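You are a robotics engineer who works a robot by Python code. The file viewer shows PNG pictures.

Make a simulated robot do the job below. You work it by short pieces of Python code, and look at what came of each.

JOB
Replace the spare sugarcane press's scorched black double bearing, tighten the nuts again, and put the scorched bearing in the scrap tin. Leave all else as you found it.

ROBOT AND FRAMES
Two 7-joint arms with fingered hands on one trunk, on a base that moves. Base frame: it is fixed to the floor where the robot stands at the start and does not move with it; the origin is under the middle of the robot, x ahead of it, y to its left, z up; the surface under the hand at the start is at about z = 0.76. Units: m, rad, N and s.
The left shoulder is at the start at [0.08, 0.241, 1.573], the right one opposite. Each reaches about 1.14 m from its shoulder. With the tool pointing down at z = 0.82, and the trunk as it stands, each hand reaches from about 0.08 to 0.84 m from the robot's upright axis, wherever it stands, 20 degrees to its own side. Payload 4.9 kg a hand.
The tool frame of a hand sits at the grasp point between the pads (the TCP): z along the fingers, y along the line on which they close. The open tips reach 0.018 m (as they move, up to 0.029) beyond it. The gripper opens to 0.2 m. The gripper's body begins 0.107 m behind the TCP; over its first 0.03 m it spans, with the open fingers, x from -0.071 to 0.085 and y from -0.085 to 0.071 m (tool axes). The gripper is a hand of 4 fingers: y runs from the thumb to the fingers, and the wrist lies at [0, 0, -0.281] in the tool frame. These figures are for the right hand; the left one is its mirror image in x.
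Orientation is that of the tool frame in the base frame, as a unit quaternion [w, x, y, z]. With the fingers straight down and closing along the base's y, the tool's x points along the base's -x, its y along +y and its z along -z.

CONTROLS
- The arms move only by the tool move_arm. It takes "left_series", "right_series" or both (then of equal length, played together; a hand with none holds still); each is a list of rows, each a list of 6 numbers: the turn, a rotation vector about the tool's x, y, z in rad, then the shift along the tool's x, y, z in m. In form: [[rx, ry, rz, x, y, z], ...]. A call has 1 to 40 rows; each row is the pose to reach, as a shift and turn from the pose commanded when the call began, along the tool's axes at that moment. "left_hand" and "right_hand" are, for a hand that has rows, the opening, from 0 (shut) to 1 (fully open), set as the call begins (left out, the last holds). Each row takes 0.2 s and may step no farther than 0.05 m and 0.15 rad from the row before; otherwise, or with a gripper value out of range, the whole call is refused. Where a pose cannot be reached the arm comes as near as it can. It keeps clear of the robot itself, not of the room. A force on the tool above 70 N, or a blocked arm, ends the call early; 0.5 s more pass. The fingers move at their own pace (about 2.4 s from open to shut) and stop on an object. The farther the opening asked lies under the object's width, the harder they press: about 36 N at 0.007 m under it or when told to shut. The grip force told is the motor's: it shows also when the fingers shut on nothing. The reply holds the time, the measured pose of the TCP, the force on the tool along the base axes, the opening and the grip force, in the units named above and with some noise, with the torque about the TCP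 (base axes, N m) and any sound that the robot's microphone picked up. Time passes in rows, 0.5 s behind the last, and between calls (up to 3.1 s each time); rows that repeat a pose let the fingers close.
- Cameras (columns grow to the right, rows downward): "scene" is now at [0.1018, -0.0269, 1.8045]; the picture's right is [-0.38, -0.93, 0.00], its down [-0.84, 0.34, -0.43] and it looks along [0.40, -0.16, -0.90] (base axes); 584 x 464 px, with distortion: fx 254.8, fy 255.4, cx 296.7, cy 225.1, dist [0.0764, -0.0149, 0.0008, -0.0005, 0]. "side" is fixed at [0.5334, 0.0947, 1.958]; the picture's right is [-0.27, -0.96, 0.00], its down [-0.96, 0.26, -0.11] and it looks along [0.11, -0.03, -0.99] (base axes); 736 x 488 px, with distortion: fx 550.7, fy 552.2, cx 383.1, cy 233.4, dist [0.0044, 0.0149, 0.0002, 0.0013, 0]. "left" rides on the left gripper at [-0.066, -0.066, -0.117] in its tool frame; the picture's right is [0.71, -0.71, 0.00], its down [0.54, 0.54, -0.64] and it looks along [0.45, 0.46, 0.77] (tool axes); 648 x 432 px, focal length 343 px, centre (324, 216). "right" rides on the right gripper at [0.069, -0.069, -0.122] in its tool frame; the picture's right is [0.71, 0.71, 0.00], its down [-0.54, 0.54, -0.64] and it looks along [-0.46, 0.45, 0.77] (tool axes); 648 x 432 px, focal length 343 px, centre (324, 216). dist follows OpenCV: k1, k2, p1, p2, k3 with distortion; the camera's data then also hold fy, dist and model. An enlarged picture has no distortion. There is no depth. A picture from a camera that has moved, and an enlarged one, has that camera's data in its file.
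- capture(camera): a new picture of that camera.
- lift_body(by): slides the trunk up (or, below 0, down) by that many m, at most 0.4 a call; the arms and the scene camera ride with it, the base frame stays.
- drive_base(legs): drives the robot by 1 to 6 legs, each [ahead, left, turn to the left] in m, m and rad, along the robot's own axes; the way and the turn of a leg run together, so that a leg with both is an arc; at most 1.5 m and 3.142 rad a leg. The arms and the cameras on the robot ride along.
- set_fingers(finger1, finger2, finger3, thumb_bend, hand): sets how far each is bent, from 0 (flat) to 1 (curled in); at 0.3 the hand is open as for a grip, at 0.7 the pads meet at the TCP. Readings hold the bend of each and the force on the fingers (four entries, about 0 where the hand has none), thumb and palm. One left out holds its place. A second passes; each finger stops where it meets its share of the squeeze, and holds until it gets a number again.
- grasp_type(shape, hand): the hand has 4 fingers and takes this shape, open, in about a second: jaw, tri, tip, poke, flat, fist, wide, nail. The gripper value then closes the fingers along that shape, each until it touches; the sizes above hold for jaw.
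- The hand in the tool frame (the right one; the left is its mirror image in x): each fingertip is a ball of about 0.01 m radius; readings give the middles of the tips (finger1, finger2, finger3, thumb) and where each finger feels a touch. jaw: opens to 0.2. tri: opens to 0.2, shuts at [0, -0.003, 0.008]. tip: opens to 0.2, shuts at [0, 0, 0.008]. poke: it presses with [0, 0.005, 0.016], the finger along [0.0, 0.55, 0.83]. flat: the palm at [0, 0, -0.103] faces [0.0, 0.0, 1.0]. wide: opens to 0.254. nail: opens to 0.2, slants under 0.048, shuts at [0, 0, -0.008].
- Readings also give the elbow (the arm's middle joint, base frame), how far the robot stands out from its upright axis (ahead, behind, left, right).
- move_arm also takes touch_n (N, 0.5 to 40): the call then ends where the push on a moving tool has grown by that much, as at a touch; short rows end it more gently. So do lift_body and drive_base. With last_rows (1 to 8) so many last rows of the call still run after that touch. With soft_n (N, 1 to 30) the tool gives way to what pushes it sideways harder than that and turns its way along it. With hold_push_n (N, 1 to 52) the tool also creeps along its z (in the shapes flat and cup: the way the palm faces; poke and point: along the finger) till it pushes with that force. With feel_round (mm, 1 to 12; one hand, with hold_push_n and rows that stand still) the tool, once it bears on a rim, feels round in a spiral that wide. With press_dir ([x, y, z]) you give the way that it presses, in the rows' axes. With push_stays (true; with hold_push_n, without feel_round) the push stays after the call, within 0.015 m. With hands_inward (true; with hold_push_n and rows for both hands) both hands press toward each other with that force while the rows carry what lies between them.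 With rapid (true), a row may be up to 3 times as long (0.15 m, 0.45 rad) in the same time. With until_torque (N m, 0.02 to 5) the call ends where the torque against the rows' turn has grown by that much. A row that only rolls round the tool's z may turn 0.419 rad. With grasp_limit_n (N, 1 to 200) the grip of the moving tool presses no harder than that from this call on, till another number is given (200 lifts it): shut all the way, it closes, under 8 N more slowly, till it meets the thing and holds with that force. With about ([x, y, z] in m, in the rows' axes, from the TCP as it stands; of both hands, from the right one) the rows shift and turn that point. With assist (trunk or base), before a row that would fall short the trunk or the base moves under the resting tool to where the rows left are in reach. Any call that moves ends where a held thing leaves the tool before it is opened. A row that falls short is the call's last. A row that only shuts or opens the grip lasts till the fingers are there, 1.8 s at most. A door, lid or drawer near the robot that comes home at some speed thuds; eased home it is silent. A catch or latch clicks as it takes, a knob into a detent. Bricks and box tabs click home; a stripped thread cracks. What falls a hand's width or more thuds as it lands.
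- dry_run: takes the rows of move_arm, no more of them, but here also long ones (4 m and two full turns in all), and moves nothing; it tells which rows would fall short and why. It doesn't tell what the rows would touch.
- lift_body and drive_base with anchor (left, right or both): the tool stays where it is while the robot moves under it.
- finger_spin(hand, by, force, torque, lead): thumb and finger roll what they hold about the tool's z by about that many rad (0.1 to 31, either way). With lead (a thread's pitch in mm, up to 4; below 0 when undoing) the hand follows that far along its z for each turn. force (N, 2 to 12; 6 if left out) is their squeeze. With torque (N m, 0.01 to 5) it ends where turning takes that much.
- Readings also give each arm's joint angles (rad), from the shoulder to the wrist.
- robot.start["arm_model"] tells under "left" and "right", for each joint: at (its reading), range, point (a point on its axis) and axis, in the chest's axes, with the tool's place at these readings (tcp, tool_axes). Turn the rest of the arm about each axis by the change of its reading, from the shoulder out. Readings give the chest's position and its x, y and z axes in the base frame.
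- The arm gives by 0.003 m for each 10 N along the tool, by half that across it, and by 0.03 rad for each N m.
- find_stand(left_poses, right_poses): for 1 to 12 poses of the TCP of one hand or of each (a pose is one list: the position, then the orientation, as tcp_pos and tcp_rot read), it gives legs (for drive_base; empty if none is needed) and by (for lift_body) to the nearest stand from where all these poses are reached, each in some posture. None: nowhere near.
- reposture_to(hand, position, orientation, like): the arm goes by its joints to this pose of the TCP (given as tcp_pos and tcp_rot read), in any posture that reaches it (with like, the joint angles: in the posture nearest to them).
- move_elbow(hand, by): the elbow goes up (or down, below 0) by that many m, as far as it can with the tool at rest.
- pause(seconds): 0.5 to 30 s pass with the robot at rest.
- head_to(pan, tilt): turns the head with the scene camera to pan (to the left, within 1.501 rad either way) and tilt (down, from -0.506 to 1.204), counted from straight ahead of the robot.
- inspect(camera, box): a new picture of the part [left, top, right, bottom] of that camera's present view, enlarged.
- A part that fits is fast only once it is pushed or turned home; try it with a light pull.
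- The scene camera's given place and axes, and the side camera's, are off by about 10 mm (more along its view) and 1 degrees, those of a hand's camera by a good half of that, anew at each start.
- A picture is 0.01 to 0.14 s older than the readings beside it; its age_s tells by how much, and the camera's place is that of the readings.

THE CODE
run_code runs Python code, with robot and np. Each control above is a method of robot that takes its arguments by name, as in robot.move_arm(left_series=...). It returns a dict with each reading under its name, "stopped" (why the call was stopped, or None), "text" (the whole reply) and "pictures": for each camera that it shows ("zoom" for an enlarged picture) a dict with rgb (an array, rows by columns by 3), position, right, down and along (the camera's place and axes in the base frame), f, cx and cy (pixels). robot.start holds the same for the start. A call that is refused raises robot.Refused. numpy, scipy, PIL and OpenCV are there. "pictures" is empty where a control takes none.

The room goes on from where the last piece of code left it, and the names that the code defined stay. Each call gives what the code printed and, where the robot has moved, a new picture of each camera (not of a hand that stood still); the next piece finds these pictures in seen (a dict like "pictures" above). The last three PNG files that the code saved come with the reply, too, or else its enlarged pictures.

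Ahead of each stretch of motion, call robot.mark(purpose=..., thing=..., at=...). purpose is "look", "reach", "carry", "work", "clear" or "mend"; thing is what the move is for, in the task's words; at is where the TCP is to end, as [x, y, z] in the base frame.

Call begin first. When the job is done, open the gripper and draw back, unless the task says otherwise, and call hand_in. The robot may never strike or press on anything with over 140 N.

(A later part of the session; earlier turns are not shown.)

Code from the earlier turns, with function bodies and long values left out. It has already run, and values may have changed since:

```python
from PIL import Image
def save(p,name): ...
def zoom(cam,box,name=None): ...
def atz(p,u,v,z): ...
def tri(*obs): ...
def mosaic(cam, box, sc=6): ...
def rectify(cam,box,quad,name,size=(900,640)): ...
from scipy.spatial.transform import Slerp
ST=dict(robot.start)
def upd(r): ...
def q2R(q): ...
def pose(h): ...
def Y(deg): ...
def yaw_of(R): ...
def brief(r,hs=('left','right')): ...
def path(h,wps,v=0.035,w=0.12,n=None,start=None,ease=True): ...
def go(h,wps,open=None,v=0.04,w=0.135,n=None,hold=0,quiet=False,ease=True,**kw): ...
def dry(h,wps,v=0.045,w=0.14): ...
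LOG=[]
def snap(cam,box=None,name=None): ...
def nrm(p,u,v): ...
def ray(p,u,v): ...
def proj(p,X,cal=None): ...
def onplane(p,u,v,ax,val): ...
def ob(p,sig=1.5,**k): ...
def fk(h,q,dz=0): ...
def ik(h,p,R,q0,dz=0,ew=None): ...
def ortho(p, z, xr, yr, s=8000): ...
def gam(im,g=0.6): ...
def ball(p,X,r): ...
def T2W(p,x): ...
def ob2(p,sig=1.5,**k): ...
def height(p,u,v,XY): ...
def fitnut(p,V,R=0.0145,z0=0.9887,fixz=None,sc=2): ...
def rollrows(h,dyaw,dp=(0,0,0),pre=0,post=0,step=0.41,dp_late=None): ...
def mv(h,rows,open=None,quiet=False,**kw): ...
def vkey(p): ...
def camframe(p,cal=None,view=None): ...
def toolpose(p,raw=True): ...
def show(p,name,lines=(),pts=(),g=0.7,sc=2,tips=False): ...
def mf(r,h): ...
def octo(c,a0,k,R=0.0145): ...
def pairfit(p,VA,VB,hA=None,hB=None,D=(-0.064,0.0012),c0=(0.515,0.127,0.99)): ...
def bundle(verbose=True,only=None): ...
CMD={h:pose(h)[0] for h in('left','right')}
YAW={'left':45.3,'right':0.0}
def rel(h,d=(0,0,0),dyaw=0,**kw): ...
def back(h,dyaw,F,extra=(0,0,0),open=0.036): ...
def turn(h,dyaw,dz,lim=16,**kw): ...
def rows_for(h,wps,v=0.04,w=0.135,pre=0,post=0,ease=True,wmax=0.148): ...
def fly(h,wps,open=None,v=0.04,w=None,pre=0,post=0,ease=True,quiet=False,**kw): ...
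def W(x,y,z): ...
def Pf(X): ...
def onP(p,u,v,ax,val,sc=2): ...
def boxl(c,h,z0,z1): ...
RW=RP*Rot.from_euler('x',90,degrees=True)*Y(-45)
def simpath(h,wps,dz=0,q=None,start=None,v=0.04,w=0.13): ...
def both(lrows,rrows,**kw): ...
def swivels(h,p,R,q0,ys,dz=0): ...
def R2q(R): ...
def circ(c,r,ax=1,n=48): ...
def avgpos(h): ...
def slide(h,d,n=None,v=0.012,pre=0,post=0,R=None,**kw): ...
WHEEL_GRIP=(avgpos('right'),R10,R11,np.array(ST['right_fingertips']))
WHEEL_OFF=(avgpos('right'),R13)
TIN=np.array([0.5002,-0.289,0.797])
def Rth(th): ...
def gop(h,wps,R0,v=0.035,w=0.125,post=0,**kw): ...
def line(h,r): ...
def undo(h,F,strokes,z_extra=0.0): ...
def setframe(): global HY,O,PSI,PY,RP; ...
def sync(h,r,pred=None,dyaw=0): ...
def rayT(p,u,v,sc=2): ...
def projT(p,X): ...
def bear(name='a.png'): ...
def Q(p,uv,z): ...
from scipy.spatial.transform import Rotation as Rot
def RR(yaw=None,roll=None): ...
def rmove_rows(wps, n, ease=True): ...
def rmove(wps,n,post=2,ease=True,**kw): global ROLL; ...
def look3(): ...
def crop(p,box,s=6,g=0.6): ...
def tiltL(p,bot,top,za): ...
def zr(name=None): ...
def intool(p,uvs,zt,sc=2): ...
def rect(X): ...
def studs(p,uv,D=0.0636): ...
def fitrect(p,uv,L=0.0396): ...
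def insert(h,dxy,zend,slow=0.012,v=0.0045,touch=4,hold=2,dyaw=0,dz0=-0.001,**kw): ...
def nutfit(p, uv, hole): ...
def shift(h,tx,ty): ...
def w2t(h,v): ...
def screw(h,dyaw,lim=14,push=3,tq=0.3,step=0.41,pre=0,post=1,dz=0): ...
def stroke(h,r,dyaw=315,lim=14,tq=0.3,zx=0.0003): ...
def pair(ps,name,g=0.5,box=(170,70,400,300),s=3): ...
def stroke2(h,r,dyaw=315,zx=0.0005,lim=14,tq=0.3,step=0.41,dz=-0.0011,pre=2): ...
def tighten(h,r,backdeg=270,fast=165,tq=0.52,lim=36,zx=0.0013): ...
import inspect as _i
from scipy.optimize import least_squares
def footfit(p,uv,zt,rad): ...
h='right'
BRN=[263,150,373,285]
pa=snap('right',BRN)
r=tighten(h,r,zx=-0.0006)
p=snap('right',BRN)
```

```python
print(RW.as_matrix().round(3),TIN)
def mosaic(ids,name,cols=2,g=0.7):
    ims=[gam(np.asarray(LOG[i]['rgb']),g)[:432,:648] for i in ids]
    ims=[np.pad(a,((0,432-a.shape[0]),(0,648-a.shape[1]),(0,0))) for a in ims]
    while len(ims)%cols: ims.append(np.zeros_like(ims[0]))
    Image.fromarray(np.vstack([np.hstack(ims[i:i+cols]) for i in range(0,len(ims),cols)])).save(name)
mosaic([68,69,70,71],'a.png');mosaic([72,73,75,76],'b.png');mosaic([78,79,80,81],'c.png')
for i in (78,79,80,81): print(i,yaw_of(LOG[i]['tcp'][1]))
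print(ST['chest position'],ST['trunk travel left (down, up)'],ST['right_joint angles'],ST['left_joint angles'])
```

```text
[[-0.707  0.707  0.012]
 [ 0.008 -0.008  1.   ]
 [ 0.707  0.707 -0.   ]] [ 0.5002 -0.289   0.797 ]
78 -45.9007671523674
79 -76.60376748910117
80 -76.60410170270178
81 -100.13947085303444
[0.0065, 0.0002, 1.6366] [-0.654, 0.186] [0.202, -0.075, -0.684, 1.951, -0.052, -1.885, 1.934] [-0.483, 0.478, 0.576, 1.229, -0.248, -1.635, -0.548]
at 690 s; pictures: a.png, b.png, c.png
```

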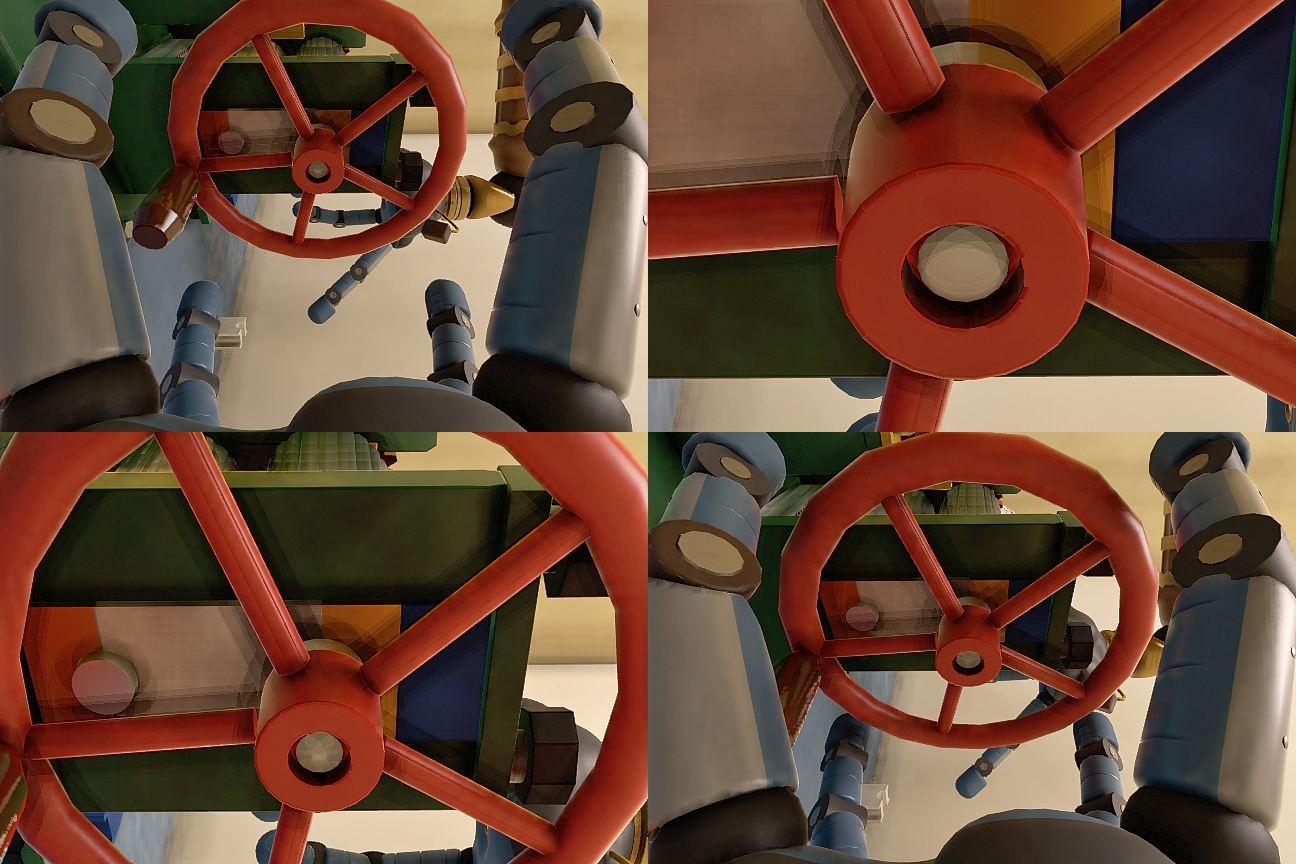

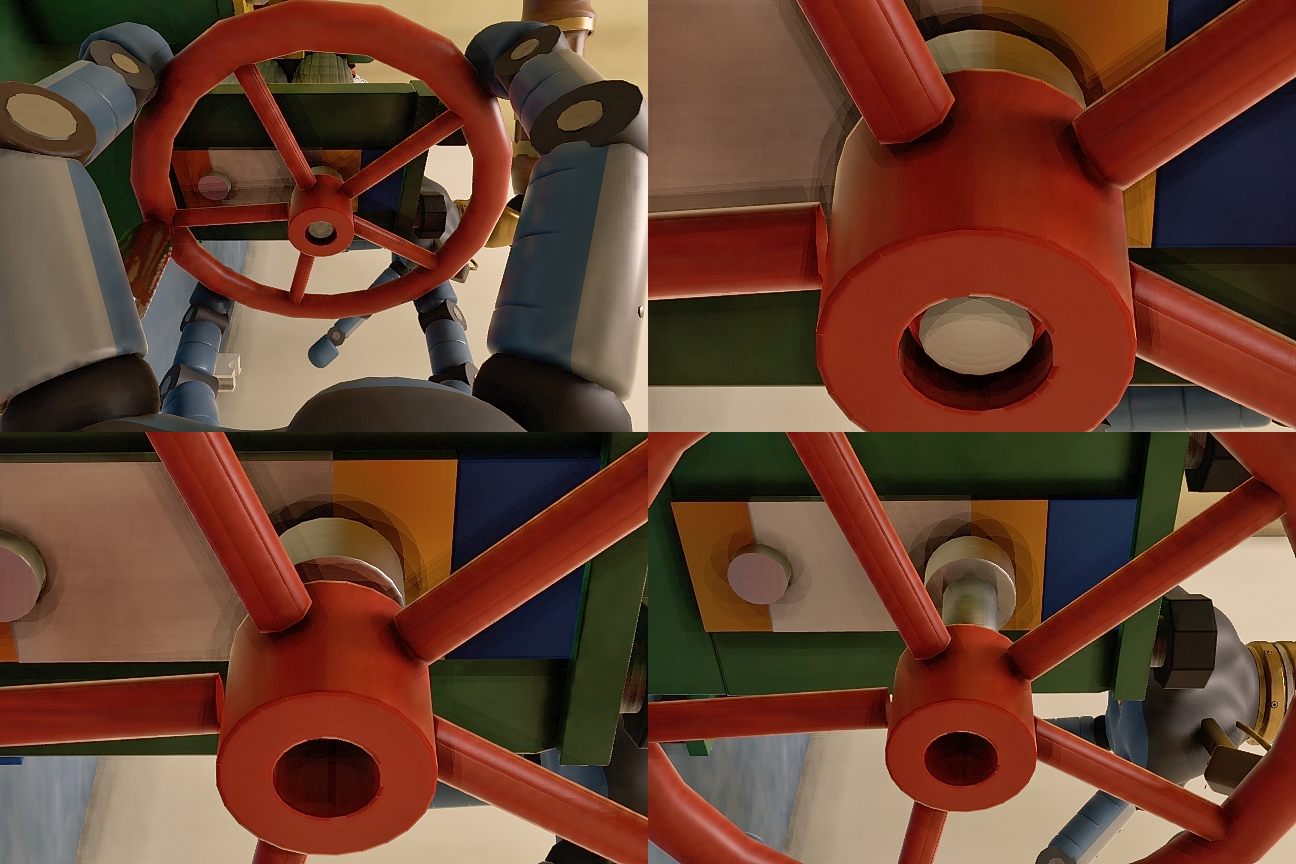

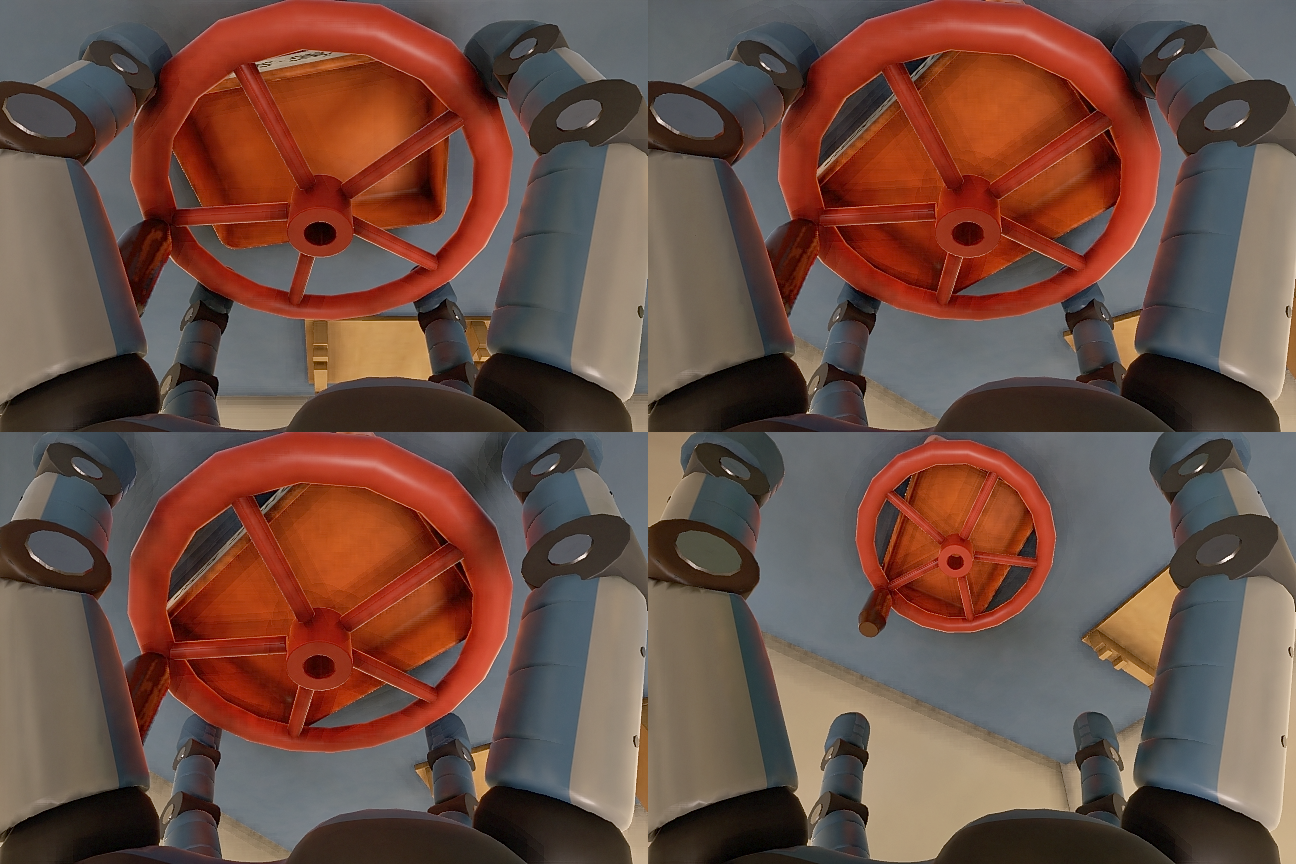

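```python
qn=np.array(ST['right_joint angles'])
wp=[([0.49,-0.15,1.03],Y(-130)),([0.5015,-0.29,0.9],Y(-76.6)),([0.5015,-0.29,0.8035],Y(-76.6)),([0.5002,-0.289,0.835],Rth(90)),([0.497,-0.25,0.885],Rth(76)),([0.49,-0.175,0.915],Rth(48)),([0.485,-0.125,0.925],Rth(20)),([0.482,-0.104,0.922],Rth(0)),([0.484,-0.065,0.922],Rth(0))]
for dz in (0,-0.04,-0.09):
    q=qn.copy();print('dz',dz)
    Pp,Rp=pose('right')
    for Pw,Rw in wp:
        sl=Slerp([0,1],Rot.concatenate([Rp,Rw]))
        for t in np.linspace(0,1,6)[1:]:
            q,e,el=ik('right',Pp+(np.array(Pw)-Pp)*t,sl(t),q,dz)
        Pp,Rp=np.array(Pw),Rw
        print('  ',Pw,q.round(2),'e %.3f'%e,el.round(3))
    for ew in (-0.45,-0.4,-0.35,-0.3,-0.25):
        q2,e,el=ik('right',Pp,Rp,q,dz,ew);print('     ew',ew,q2.round(2),'e %.3f'%e,el.round(3))
```

```text
dz 0
   [0.49, -0.15, 1.03] [ 0.3  -0.05 -0.5   2.01 -0.02 -1.97  0.89] e 0.000 [ 0.101 -0.226  1.189]
   [0.5015, -0.29, 0.9] [ 0.4  -0.07 -0.26  1.72 -0.02 -1.65 -0.37] e 0.000 [ 0.091 -0.233  1.188]
   [0.5015, -0.29, 0.8035] [ 0.4  -0.04 -0.26  1.46 -0.01 -1.42 -0.36] e 0.000 [ 0.103 -0.238  1.188]
   [0.5002, -0.289, 0.835] [ 0.38 -0.06 -0.25  1.55 -0.01 -1.5  -0.91] e 0.000 [ 0.095 -0.235  1.188]
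   [0.497, -0.25, 0.885] [ 0.42 -0.07 -0.22  1.67  0.23 -1.64 -0.96] e 0.000 [ 0.091 -0.235  1.188]
   [0.49, -0.175, 0.915] [ 0.48 -0.06 -0.18  1.57  0.7  -1.72 -1.04] e 0.000 [ 0.097 -0.241  1.188]
   [0.485, -0.125, 0.925] [ 0.5   0.02 -0.16  1.23  1.13 -1.76 -1.21] e 0.000 [ 0.126 -0.259  1.191]
   [0.482, -0.104, 0.922] [ 0.45  0.18 -0.15  0.74  1.41 -1.82 -1.46] e 0.000 [ 0.191 -0.287  1.205]
   [0.484, -0.065, 0.922] [ 0.38  0.15 -0.17  0.78  1.47 -1.75 -1.44] e 0.000 [ 0.182 -0.274  1.201]
     ew -0.45 [ 0.94  0.62 -2.1   0.78  2.86 -1.3  -1.73] e 0.001 [ 0.251 -0.415  1.26 ]
     ew -0.4 [ 1.03  0.51 -1.86  0.78  2.53 -1.36 -1.61] e 0.000 [ 0.219 -0.397  1.24 ]
     ew -0.35 [ 1.06  0.32 -1.41  0.78  2.03 -1.51 -1.48] e 0.000 [ 0.187 -0.348  1.214]
     ew -0.3 [ 0.77  0.18 -0.74  0.78  1.65 -1.67 -1.43] e 0.000 [ 0.179 -0.298  1.203]
     ew -0.25 [-0.04  0.16  0.41  0.78  1.3  -1.82 -1.45] e 0.000 [ 0.189 -0.252  1.202]
dz -0.04
   [0.49, -0.15, 1.03] [ 1.44 -0.33 -1.44  2.08 -0.36 -2.01  0.53] e 0.000 [ 0.103 -0.098  1.171]
   [0.5015, -0.29, 0.9] [ 1.26 -0.14 -1.03  1.82 -0.12 -1.74 -0.49] e 0.000 [ 0.1   -0.189  1.151]
   [0.5015, -0.29, 0.8035] [ 1.27 -0.13 -1.02  1.57 -0.11 -1.51 -0.48] e 0.000 [ 0.103 -0.196  1.151]
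   [0.5002, -0.289, 0.835] [ 1.19 -0.13 -0.95  1.66 -0.11 -1.59 -1.01] e 0.000 [ 0.098 -0.195  1.15 ]
   [0.497, -0.25, 0.885] [ 1.24 -0.13 -0.94  1.76  0.13 -1.75 -1.05] e 0.000 [ 0.1   -0.196  1.15 ]
   [0.49, -0.175, 0.915] [ 1.34 -0.12 -0.94  1.68  0.6  -1.86 -1.06] e 0.000 [ 0.106 -0.204  1.15 ]
   [0.485, -0.125, 0.925] [ 1.38 -0.03 -0.99  1.37  1.11 -1.83 -1.12] e 0.000 [ 0.115 -0.243  1.149]
   [0.482, -0.104, 0.922] [ 1.17  0.15 -1.03  0.98  1.62 -1.75 -1.3 ] e 0.000 [ 0.147 -0.306  1.158]
   [0.484, -0.065, 0.922] [ 1.14  0.11 -1.04  1.01  1.62 -1.69 -1.29] e 0.000 [ 0.142 -0.29   1.155]
     ew -0.45 [ 1.15  0.62 -2.08  1.01  2.66 -1.23 -1.58] e 0.000 [ 0.212 -0.447  1.221]
     ew -0.4 [ 1.3   0.43 -1.82  1.01  2.22 -1.37 -1.4 ] e 0.000 [ 0.165 -0.399  1.186]
     ew -0.35 [ 1.36  0.27 -1.58  1.01  1.92 -1.52 -1.32] e 0.000 [ 0.146 -0.349  1.166]
     ew -0.3 [ 1.23  0.14 -1.19  1.01  1.67 -1.66 -1.29] e 0.000 [ 0.141 -0.3    1.156]
     ew -0.25 [ 0.29  0.07 -0.03  1.01  1.46 -1.79 -1.29] e 0.000 [ 0.148 -0.259  1.153]
dz -0.09
   [0.49, -0.15, 1.03] [ 1.6  -0.56 -1.48  2.15 -0.63 -2.01  0.26] e 0.000 [ 0.129 -0.006  1.167]
   [0.5015, -0.29, 0.9] [ 1.5  -0.2  -1.23  1.92 -0.19 -1.85 -0.57] e 0.000 [ 0.113 -0.164  1.106]
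   [0.5015, -0.29, 0.8035] [ 1.48 -0.22 -1.15  1.71 -0.2  -1.61 -0.59] e 0.000 [ 0.11  -0.155  1.107]
   [0.5002, -0.289, 0.835] [ 1.34 -0.18 -1.07  1.78 -0.16 -1.7  -1.07] e 0.000 [ 0.102 -0.174  1.103]
   [0.497, -0.25, 0.885] [ 1.42 -0.16 -1.11  1.88  0.09 -1.88 -1.06] e 0.000 [ 0.108 -0.181  1.103]
   [0.49, -0.175, 0.915] [ 1.59 -0.19 -1.13  1.8   0.54 -1.99 -1.05] e 0.000 [ 0.118 -0.176  1.104]
   [0.485, -0.125, 0.925] [ 1.72 -0.16 -1.19  1.53  0.98 -2.01 -1.08] e 0.000 [ 0.126 -0.192  1.103]
   [0.482, -0.104, 0.922] [ 1.62  0.08 -1.39  1.2   1.57 -1.8  -1.14] e 0.000 [ 0.118 -0.285  1.102]
   [0.484, -0.065, 0.922] [ 1.66 -0.02 -1.37  1.23  1.46 -1.82 -1.14] e 0.000 [ 0.12  -0.244  1.1  ]
     ew -0.45 [ 1.4   0.55 -2.01  1.23  2.34 -1.24 -1.34] e 0.000 [ 0.154 -0.449  1.157]
     ew -0.4 [ 0.67 -0.   -0.41  1.23  1.48 -1.8  -1.14] e 0.001 [ 0.119 -0.25   1.1  ]
     ew -0.35 [ 0.84 -0.   -0.58  1.23  1.48 -1.8  -1.14] e 0.001 [ 0.119 -0.249  1.1  ]
     ew -0.3 [ 1.05 -0.   -0.79  1.23  1.48 -1.81 -1.14] e 0.001 [ 0.119 -0.249  1.1  ]
     ew -0.25 [ 1.49 -0.01 -1.21  1.23  1.47 -1.81 -1.14] e 0.000 [ 0.119 -0.247  1.1  ]
at 690 s; pictures: none, as the robot has not moved
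```

```python
h='right'
robot.mark(purpose='reach',thing='handwheel',at=[0.5015,-0.290,0.8035])
c0=CMD[h].copy();y0=YAW[h]
r=fly(h,[np.r_[c0+[0,0,0.012],y0],np.r_[c0+[0.001,-0.004,0.034],y0+6],[0.462,-0.075,1.036,y0+24]],open=0.042,pre=2,v=0.03)
assert r['stopped'] is None
r=fly(h,[[0.482,-0.18,1.03,-125],[0.498,-0.27,0.985,-98],[0.5015,-0.29,0.91,-81],[0.5015,-0.29,0.845,-76.6]],open=0.2,v=0.033,post=1)
p=snap('right');show(p,'a.png',tips=True)
pz=snap('right',[260,120,390,240]);show(pz,'b.png')
print(ST['right_joint angles'])
```

```text
t 692.6 right [ 0.4617 -0.0761  1.0357] yaw -150.5 F [-0.5 -0.5 -0.3] T [0.01, 0.01, 0.0] w 0.0413 ff [0.0, 0.1, 0.0, 0.0, 0.0, 0.0] | cmd [ 0.4618 -0.0752  1.036 ] el y -0.22 
t 695.6 right [ 0.4979 -0.2908  0.8431] yaw -76.7 F [0.5 0.  0.2] T [0.0, 0.02, 0.01] w 0.1997 ff [0.0, 0.1, 0.0, 0.0, 0.1, 0.0] | cmd [ 0.5004 -0.2902  0.8444] el y -0.24 
[0.344, -0.082, -0.201, 1.602, -0.012, -1.517, -0.368]
at 696 s; pictures: scene, right, side, a.png, b.png
```

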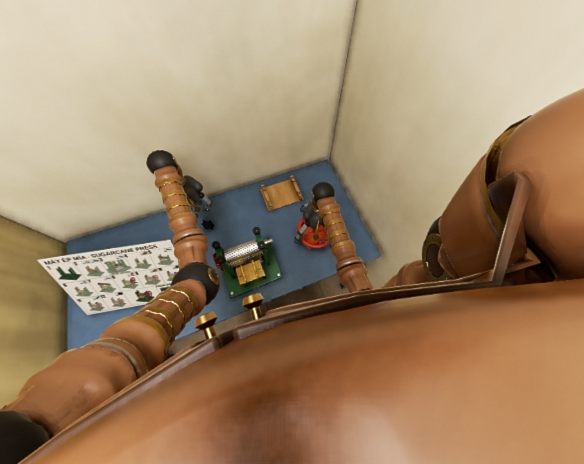

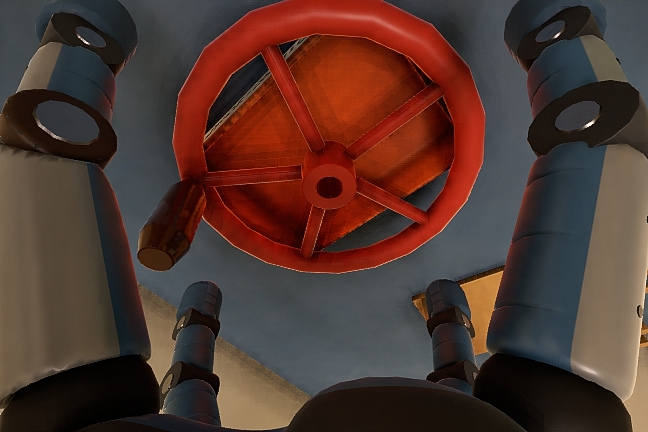

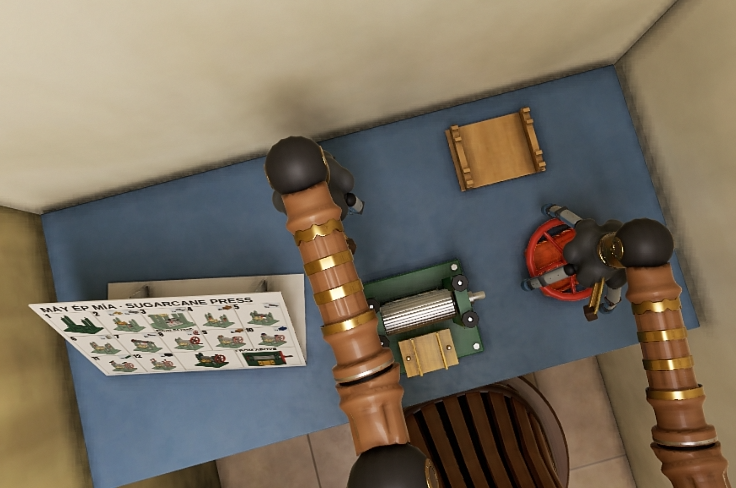

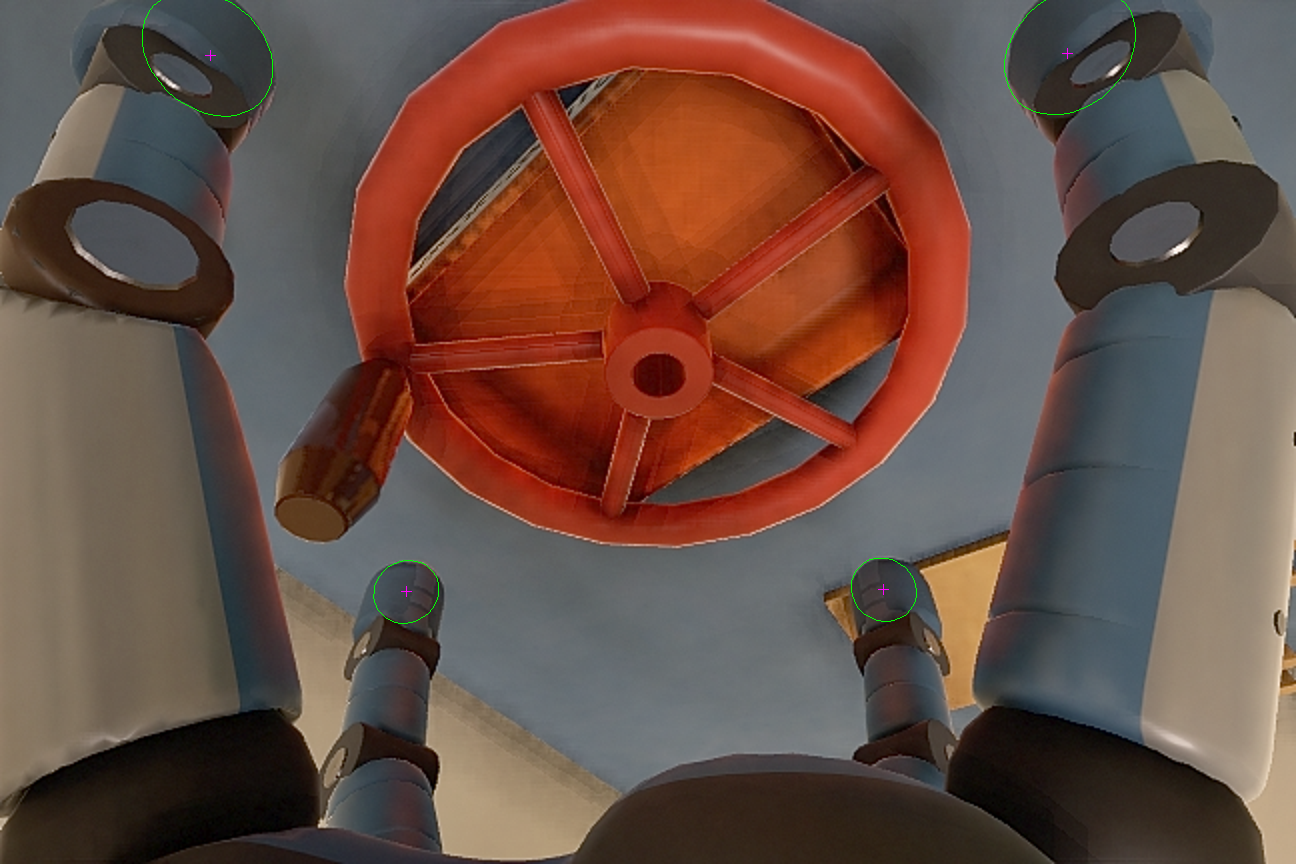

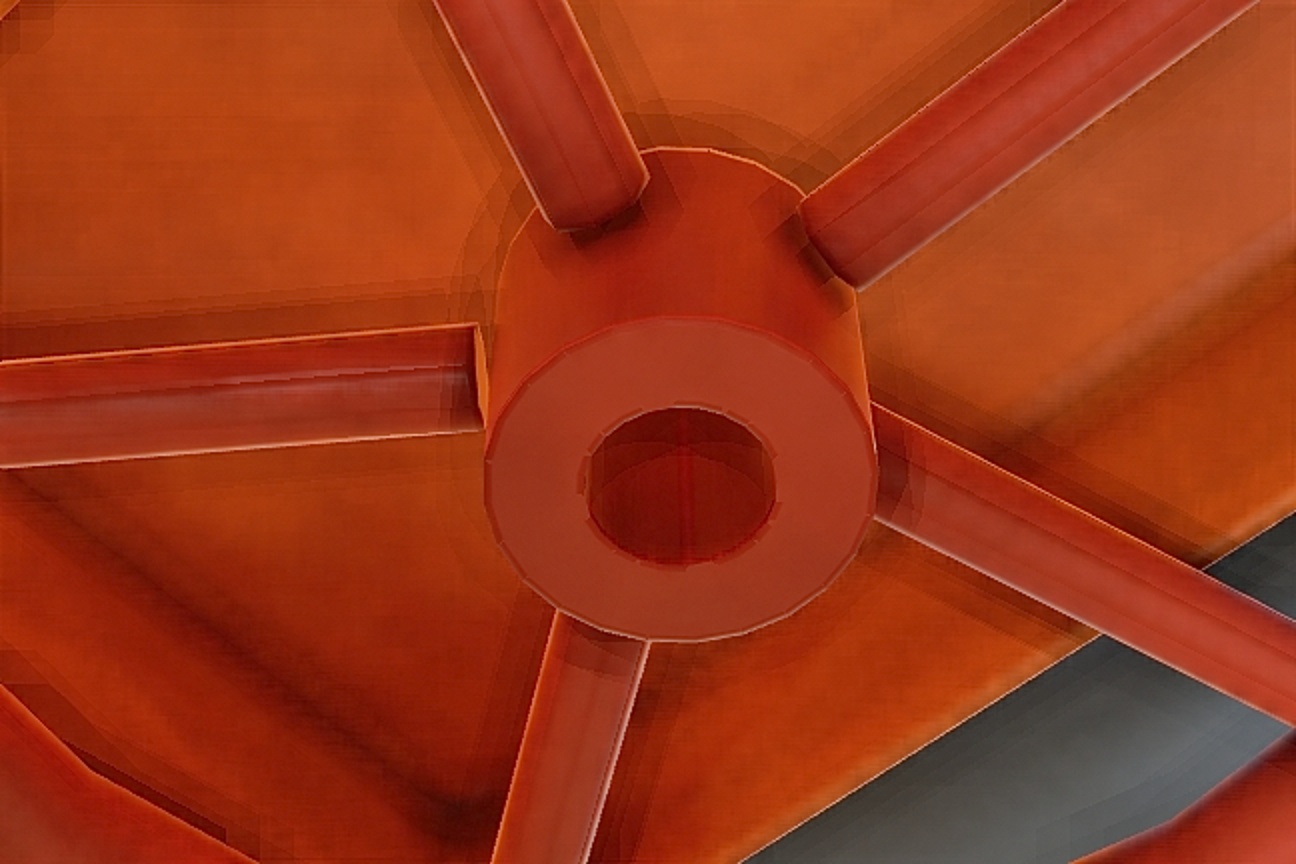

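```python
def circfit(p,uv,rad,sc=2):
    def f(x): return np.linalg.norm(intool(p,uv,x[2],sc)[:,:2]-x[:2],axis=1)-rad
    s=least_squares(f,[0,0,0.0]);return (s.x*1000).round(1),round(float(np.abs(s.fun).max()*1000),2)
hub=[(485,470),(568,349),(680,315),(790,345),(877,475),(853,557),(790,612),(690,642),(600,630),(525,580)]
for rad in (0.0145,0.015,0.0155):
    print(rad,'now',circfit(pz,hub,rad),'orig',circfit(LOG[73],[(817-648,340),(900-648,241),(975-648,229),(1060-648,245),(1120-648,295),(1136-648,345),(1110-648,415),(840-648,410)],rad,1))
print(avgpos(h))
show(LOG[73],'a.png');show(LOG[76],'b.png')
```

```text
0.0145 now (array([  63.5,  -65.8, -130.1]), 0.0) orig (array([  3.3,  -2.3, -21.4]), 0.14)
0.015 now (array([  63. ,  -65.6, -130.1]), 0.0) orig (array([  0.7,   0.1, -17.7]), 0.14)
0.0155 now (array([  62.5,  -65.4, -130.1]), 0.0) orig (array([ -1.8,   2.5, -13.9]), 0.15)
[ 0.4977 -0.2906  0.843 ]
at 696 s; pictures: a.png, b.png
```

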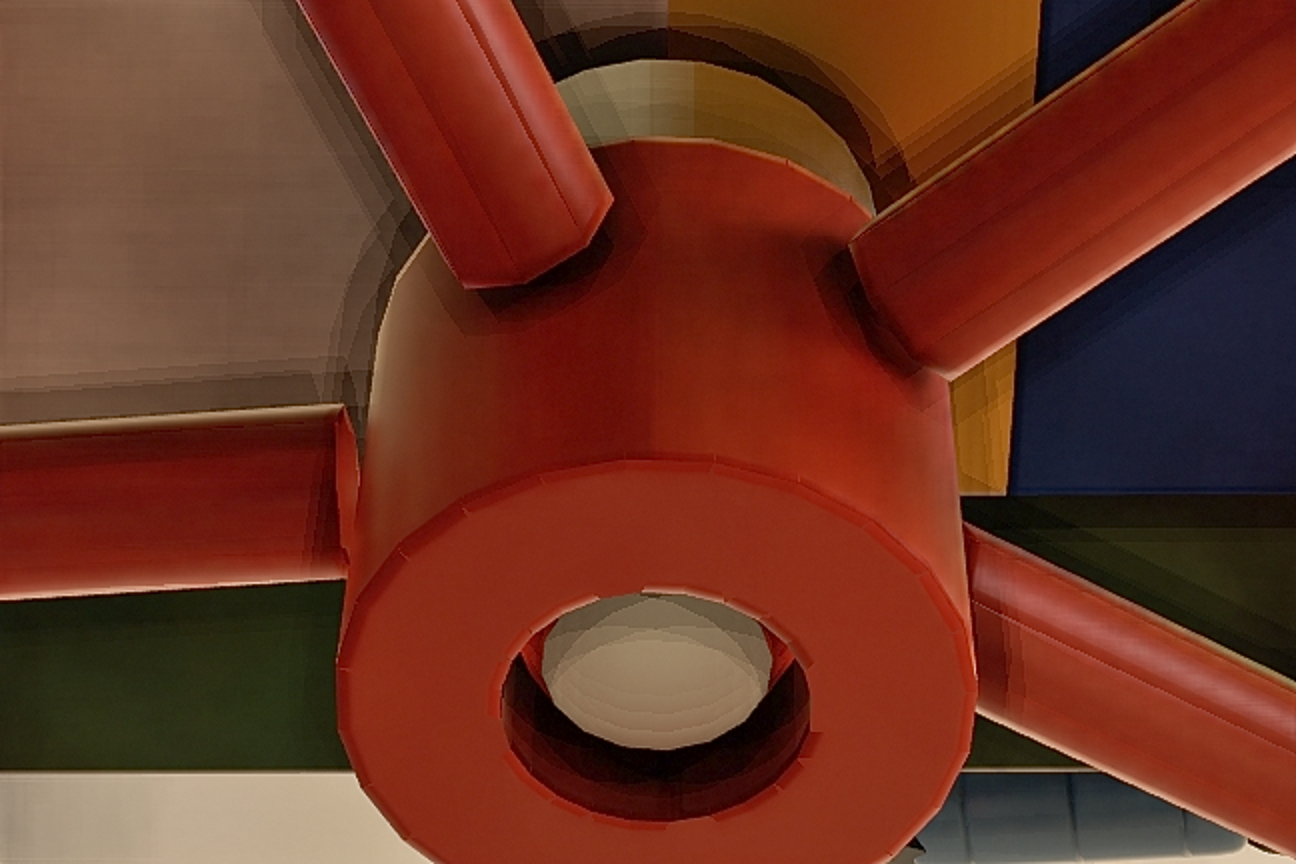

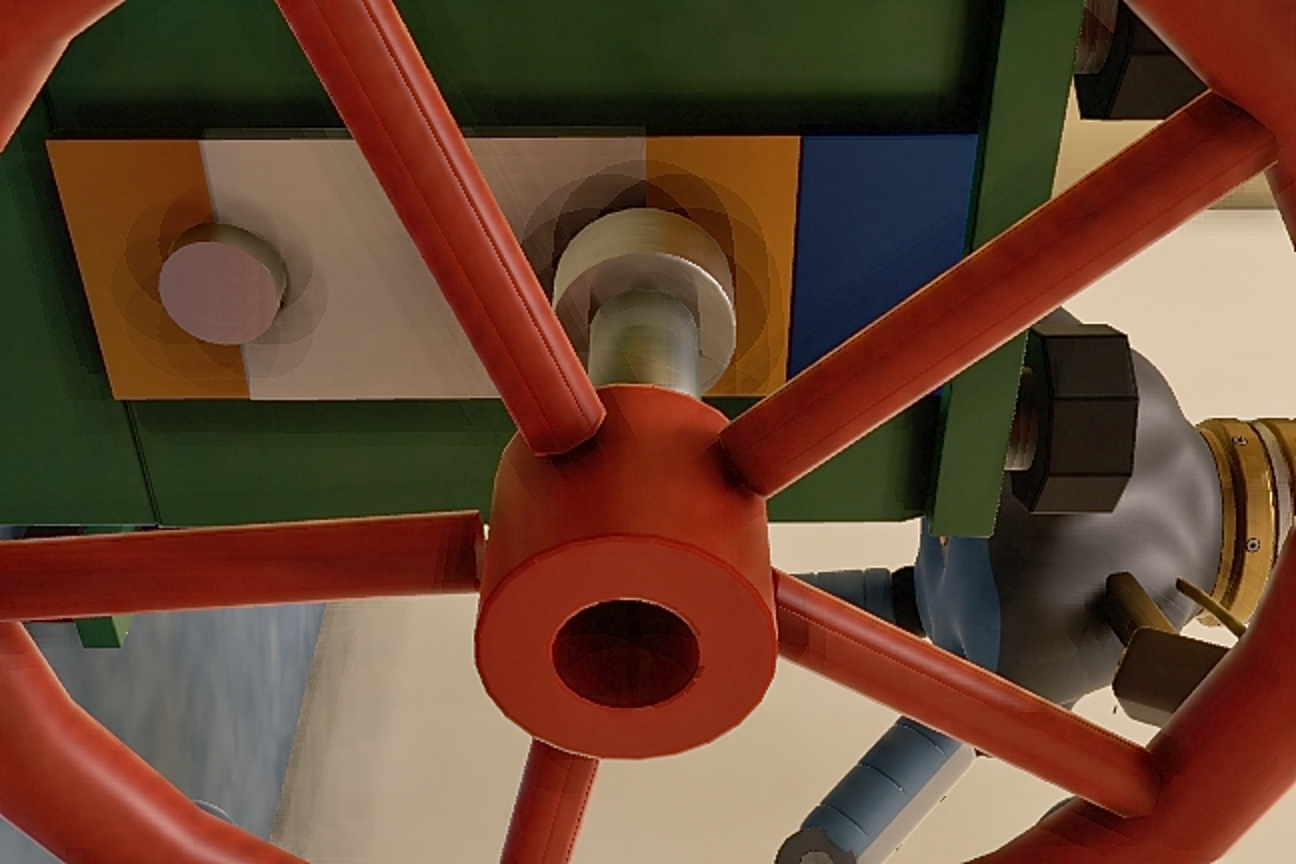

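```python
def circfit(p,uv,rad,sc=2,z0=0.0):
    def f(x): return (np.linalg.norm(intool(p,uv,x[2],sc)[:,:2]-x[:2],axis=1)-rad)/(x[2]+0.125)*0.125
    s=least_squares(f,np.r_[intool(p,uv,z0,sc)[:,:2].mean(0),z0]);return (s.x*1000).round(1),round(float(np.abs(s.fun).max()*1000),2)
hub73=[(338,670),(352,610),(402,550),(465,505),(540,474),(625,459),(714,460),(798,478),(873,518),(930,570),(966,630),(976,695),(960,785),(400,835),(352,785)]
hub76=[(476,650),(490,598),(530,560),(575,541),(625,535),(680,541),(730,565),(765,605),(777,645),(760,705),(710,745),(635,759),(560,748),(500,710)]
for rad in (0.0145,0.0148,0.015):
    print(rad,'now',circfit(pz,hub,rad,z0=0.02),'orig',circfit(LOG[73],hub73,rad,z0=-0.02),'off',circfit(LOG[76],hub76,rad,z0=-0.02))
print(LOG[72]['tips'].round(4))
```

```text
0.0145 now (array([ 3.4,  3.5, 18.6]), 0.2) orig (array([  3.5,  -2.6, -21.9]), 0.33) off (array([  3.2,  -2.6, -21.6]), 0.4)
0.0148 now (array([ 1.9,  5. , 21.7]), 0.2) orig (array([  2. ,  -1.1, -19.6]), 0.33) off (array([  1.6,  -1.1, -19.4]), 0.4)
0.015 now (array([ 0.9,  6.1, 23.7]), 0.2) orig (array([  1. ,  -0.2, -18.1]), 0.32) off (array([  0.6,  -0.1, -17.9]), 0.4)
[[ 0.0933  0.0006  0.0092]
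 [-0.0003  0.0898  0.0086]
 [-0.0896 -0.0002  0.0094]
 [ 0.0001 -0.0953  0.0094]]
at 696 s; pictures: none, as the robot has not moved
```

```python
c=CMD[h]+shift(h,0.0012,0.0040)*0.7
r=fly(h,[np.r_[c[:2],0.802,YAW[h]]],v=0.012)
assert r['stopped'] is None
r=mv(h,[[0.]*6]*4,open=0.1,grasp_limit_n=25,quiet=True);sync(h,r,CMD[h]);line(h,r)
pz=snap('right',[260,160,390,280]);show(pz,'a.png');print(pz['tips'].round(4))
```

```text
t 697.0 right [ 0.5001 -0.2896  0.803 ] yaw -76.8 F [ 1.3 -0.4 -0.3] T [0.01, 0.0, 0.01] w 0.1997 ff [0.1, 0.0, 0.0, 0.0, 0.0, 0.1] | cmd [ 0.5021 -0.2891  0.8022] el y -0.24 
t 698.8 right [ 0.5001 -0.2897  0.8027] yaw -76.9 F [ 0.3  0.2 -0.2] T [-0.01, 0.11, 0.01] w 0.1654 ff [23.8, 22.1, 24.1, 0.0, 21.6, 0.0] | cmd [ 0.5016 -0.2894  0.8023] el y -0.24 
[[ 0.092  -0.001   0.0078]
 [ 0.001   0.091   0.0077]
 [-0.0905 -0.0009  0.0087]
 [ 0.0002 -0.0939  0.0096]]
at 699 s; pictures: scene, right, side, a.png
```

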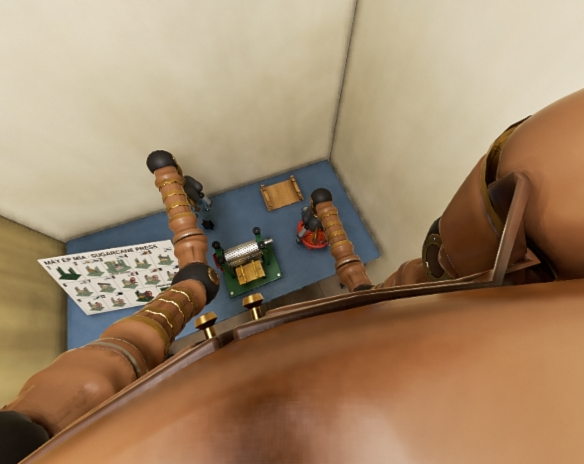

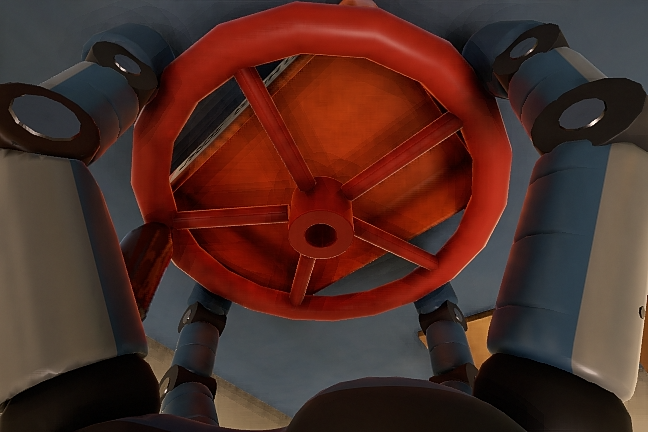

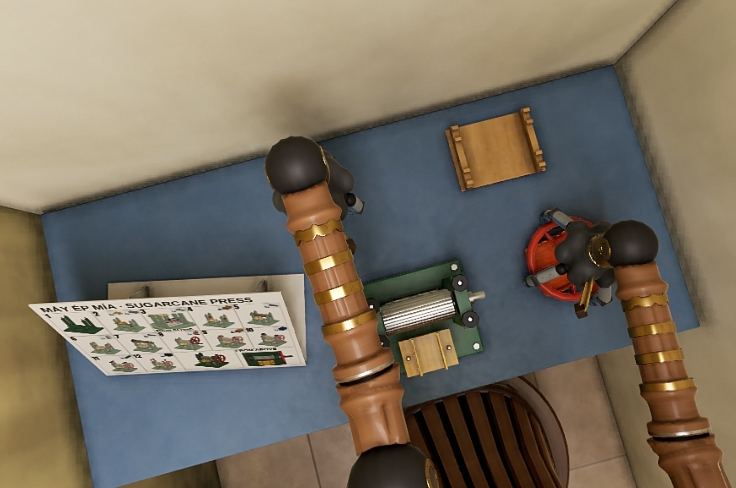

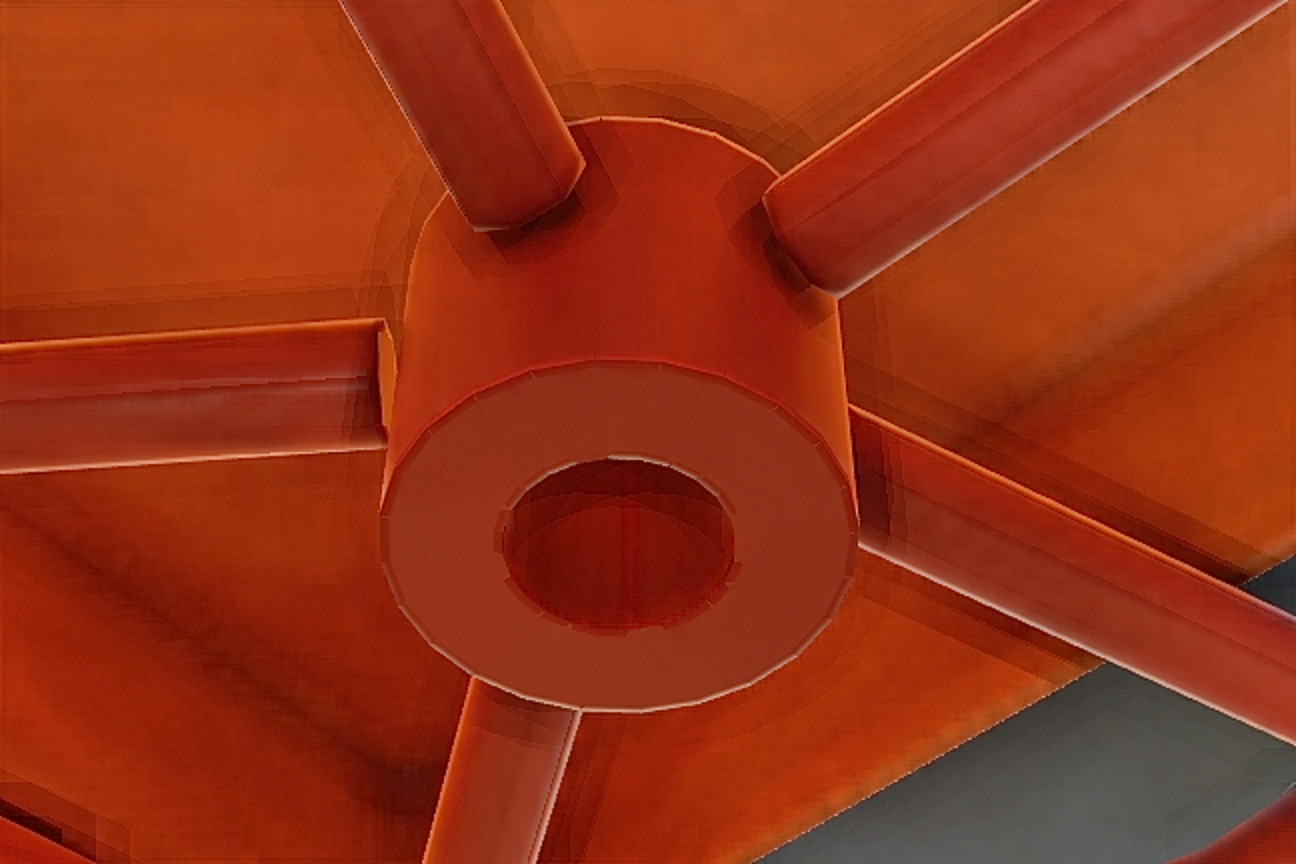

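```python
hubN=[(381,517),(400,468),(473,392),(532,371),(597,359),(660,362),(724,378),(778,406),(845,480),(858,545),(833,615),(797,656),(700,704),(640,713),(580,710),(470,676),(400,603)]
print(circfit(pz,hubN,0.0148,z0=-0.02))
P0=avgpos(h);R0=Y(YAW[h])
def RT(th,yaw): return Rth(th)*Rot.from_euler('z',-(yaw+45.7),degrees=True)
print((RT(90,-76.9).inv()*R0).magnitude())
wps=[(np.r_[P0[:2],0.822],RT(90,-76)),([0.5,-0.283,0.85],RT(87,-68)),([0.497,-0.25,0.887],RT(74,-58)),([0.49,-0.18,0.917],RT(48,-49)),([0.485,-0.135,0.924],Rth(20)),([0.4825,-0.118,0.9225],Rth(0))]
rows=path(h,wps,0.03,0.12,start=(P0,R0));print(len(rows))
d=robot.dry_run(right_series=rows);print(d['text'])
# clearance of wheel rim and fingers to tin and press along the way
for rw in rows[::2]:
    Rk=R0*Rot.from_rotvec(rw[:3]);Pk=P0+R0.apply(rw[3:])
    a=np.linspace(0,2*np.pi,24);rim=Pk+Rk.apply(np.c_[0.085*np.cos(a),0.085*np.sin(a),np.full(24,0.006)])
    tips=Pk+Rk.apply([[0.105,0,0.018],[0,0.105,0.018],[-0.105,0,0.018],[0,-0.105,0.018]])
    print(Pk.round(3),'rim zmin %.3f ymax %.3f'%(rim[:,2].min(),rim[:,1].max()),'tips zmin %.3f ymax %.3f'%(tips[:,2].min(),tips[:,1].max()), 'rim ymax at z',rim[rim[:,1].argmax()].round(3))
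```

```text
(array([  1. ,  -0.2, -19.5]), 0.26)
0.0011707712713235673
17
every row is in reach
right fingertips at the last pose, as now bent (base frame): [[0.417, -0.109, 0.987], [0.547, -0.111, 0.987], [0.547, -0.111, 0.858], [0.417, -0.108, 0.856]]
[ 0.5   -0.29   0.819] rim zmin 0.813 ymax -0.205 tips zmin 0.801 ymax -0.188 rim ymax at z [ 0.503 -0.205  0.813]
[ 0.5   -0.278  0.86 ] rim zmin 0.845 ymax -0.193 tips zmin 0.832 ymax -0.181 rim ymax at z [ 0.51  -0.193  0.863]
[ 0.497 -0.249  0.888] rim zmin 0.858 ymax -0.166 tips zmin 0.846 ymax -0.159 rim ymax at z [ 0.496 -0.166  0.906]
[ 0.494 -0.214  0.906] rim zmin 0.859 ymax -0.137 tips zmin 0.850 ymax -0.131 rim ymax at z [ 0.486 -0.137  0.941]
[ 0.49  -0.181  0.917] rim zmin 0.856 ymax -0.114 tips zmin 0.851 ymax -0.110 rim ymax at z [ 0.499 -0.114  0.968]
[ 0.488 -0.157  0.921] rim zmin 0.849 ymax -0.103 tips zmin 0.849 ymax -0.097 rim ymax at z [ 0.494 -0.103  0.987]
[ 0.485 -0.138  0.924] rim zmin 0.844 ymax -0.100 tips zmin 0.848 ymax -0.092 rim ymax at z [ 0.489 -0.1    1.   ]
[ 0.484 -0.125  0.924] rim zmin 0.839 ymax -0.105 tips zmin 0.848 ymax -0.094 rim ymax at z [ 0.487 -0.105  1.007]
[ 0.482 -0.118  0.922] rim zmin 0.838 ymax -0.111 tips zmin 0.848 ymax -0.099 rim ymax at z [ 0.398 -0.111  0.92 ]
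at 699 s; pictures: scene, side
```

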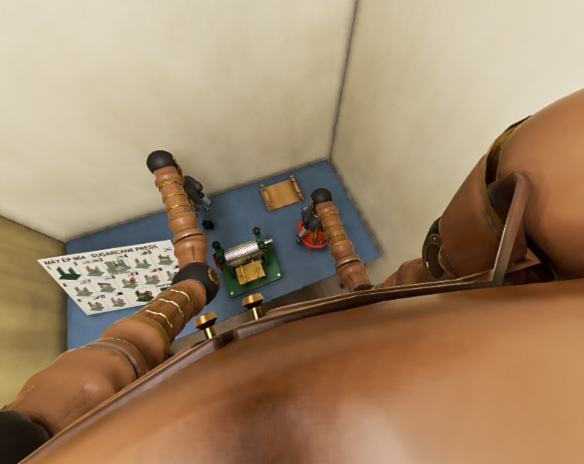

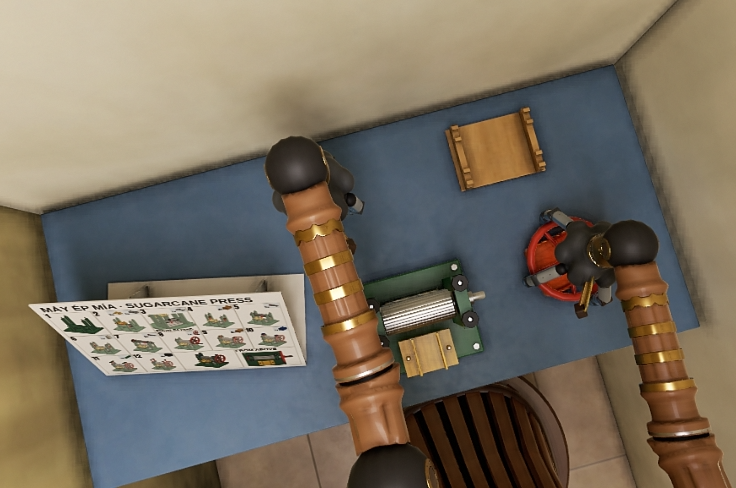

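```python
robot.mark(purpose='carry',thing='handwheel back to its shaft',at=[0.4825,-0.118,0.9225])
R35_=RT(38,-47.5)
r=gop(h,wps[:4]+[([0.488,-0.162,0.921],R35_)],R0,v=0.03,w=0.12)
assert r['stopped'] is None and r['right_elbow'][1]>-0.36 and r['right_width']>0.155
r=gop(h,wps[4:],R35_,v=0.02,w=0.11,post=2)
print(ST['chest position'],(pose(h)[1].inv()*Rth(0)).as_rotvec())
p=snap('right');show(p,'a.png')
pz=snap('right',[250,120,400,280]);show(pz,'b.png')
```

```text
t 702.1 right [ 0.4882 -0.1624  0.9202] z [ 0.015  0.79  -0.613] F [-1.3  1.  -3.9] w 0.1643 el [0.0981, -0.2454, 1.1893] [0.429, -0.051, -0.08, 1.496, 0.86, -1.744, -1.068] None
t 704.2 right [ 0.4817 -0.1175  0.9224] z [ 0.02  1.   -0.  ] F [-0.1  0.1 -3. ] w 0.1635 el [0.184, -0.2864, 1.2012] [0.419, 0.164, -0.056, 0.778, 1.368, -1.852, -1.452] None
[0.0064, -0.0009, 1.6355] [0.0055 0.0062 0.0031]
at 704 s; pictures: scene, right, side, a.png, b.png
```

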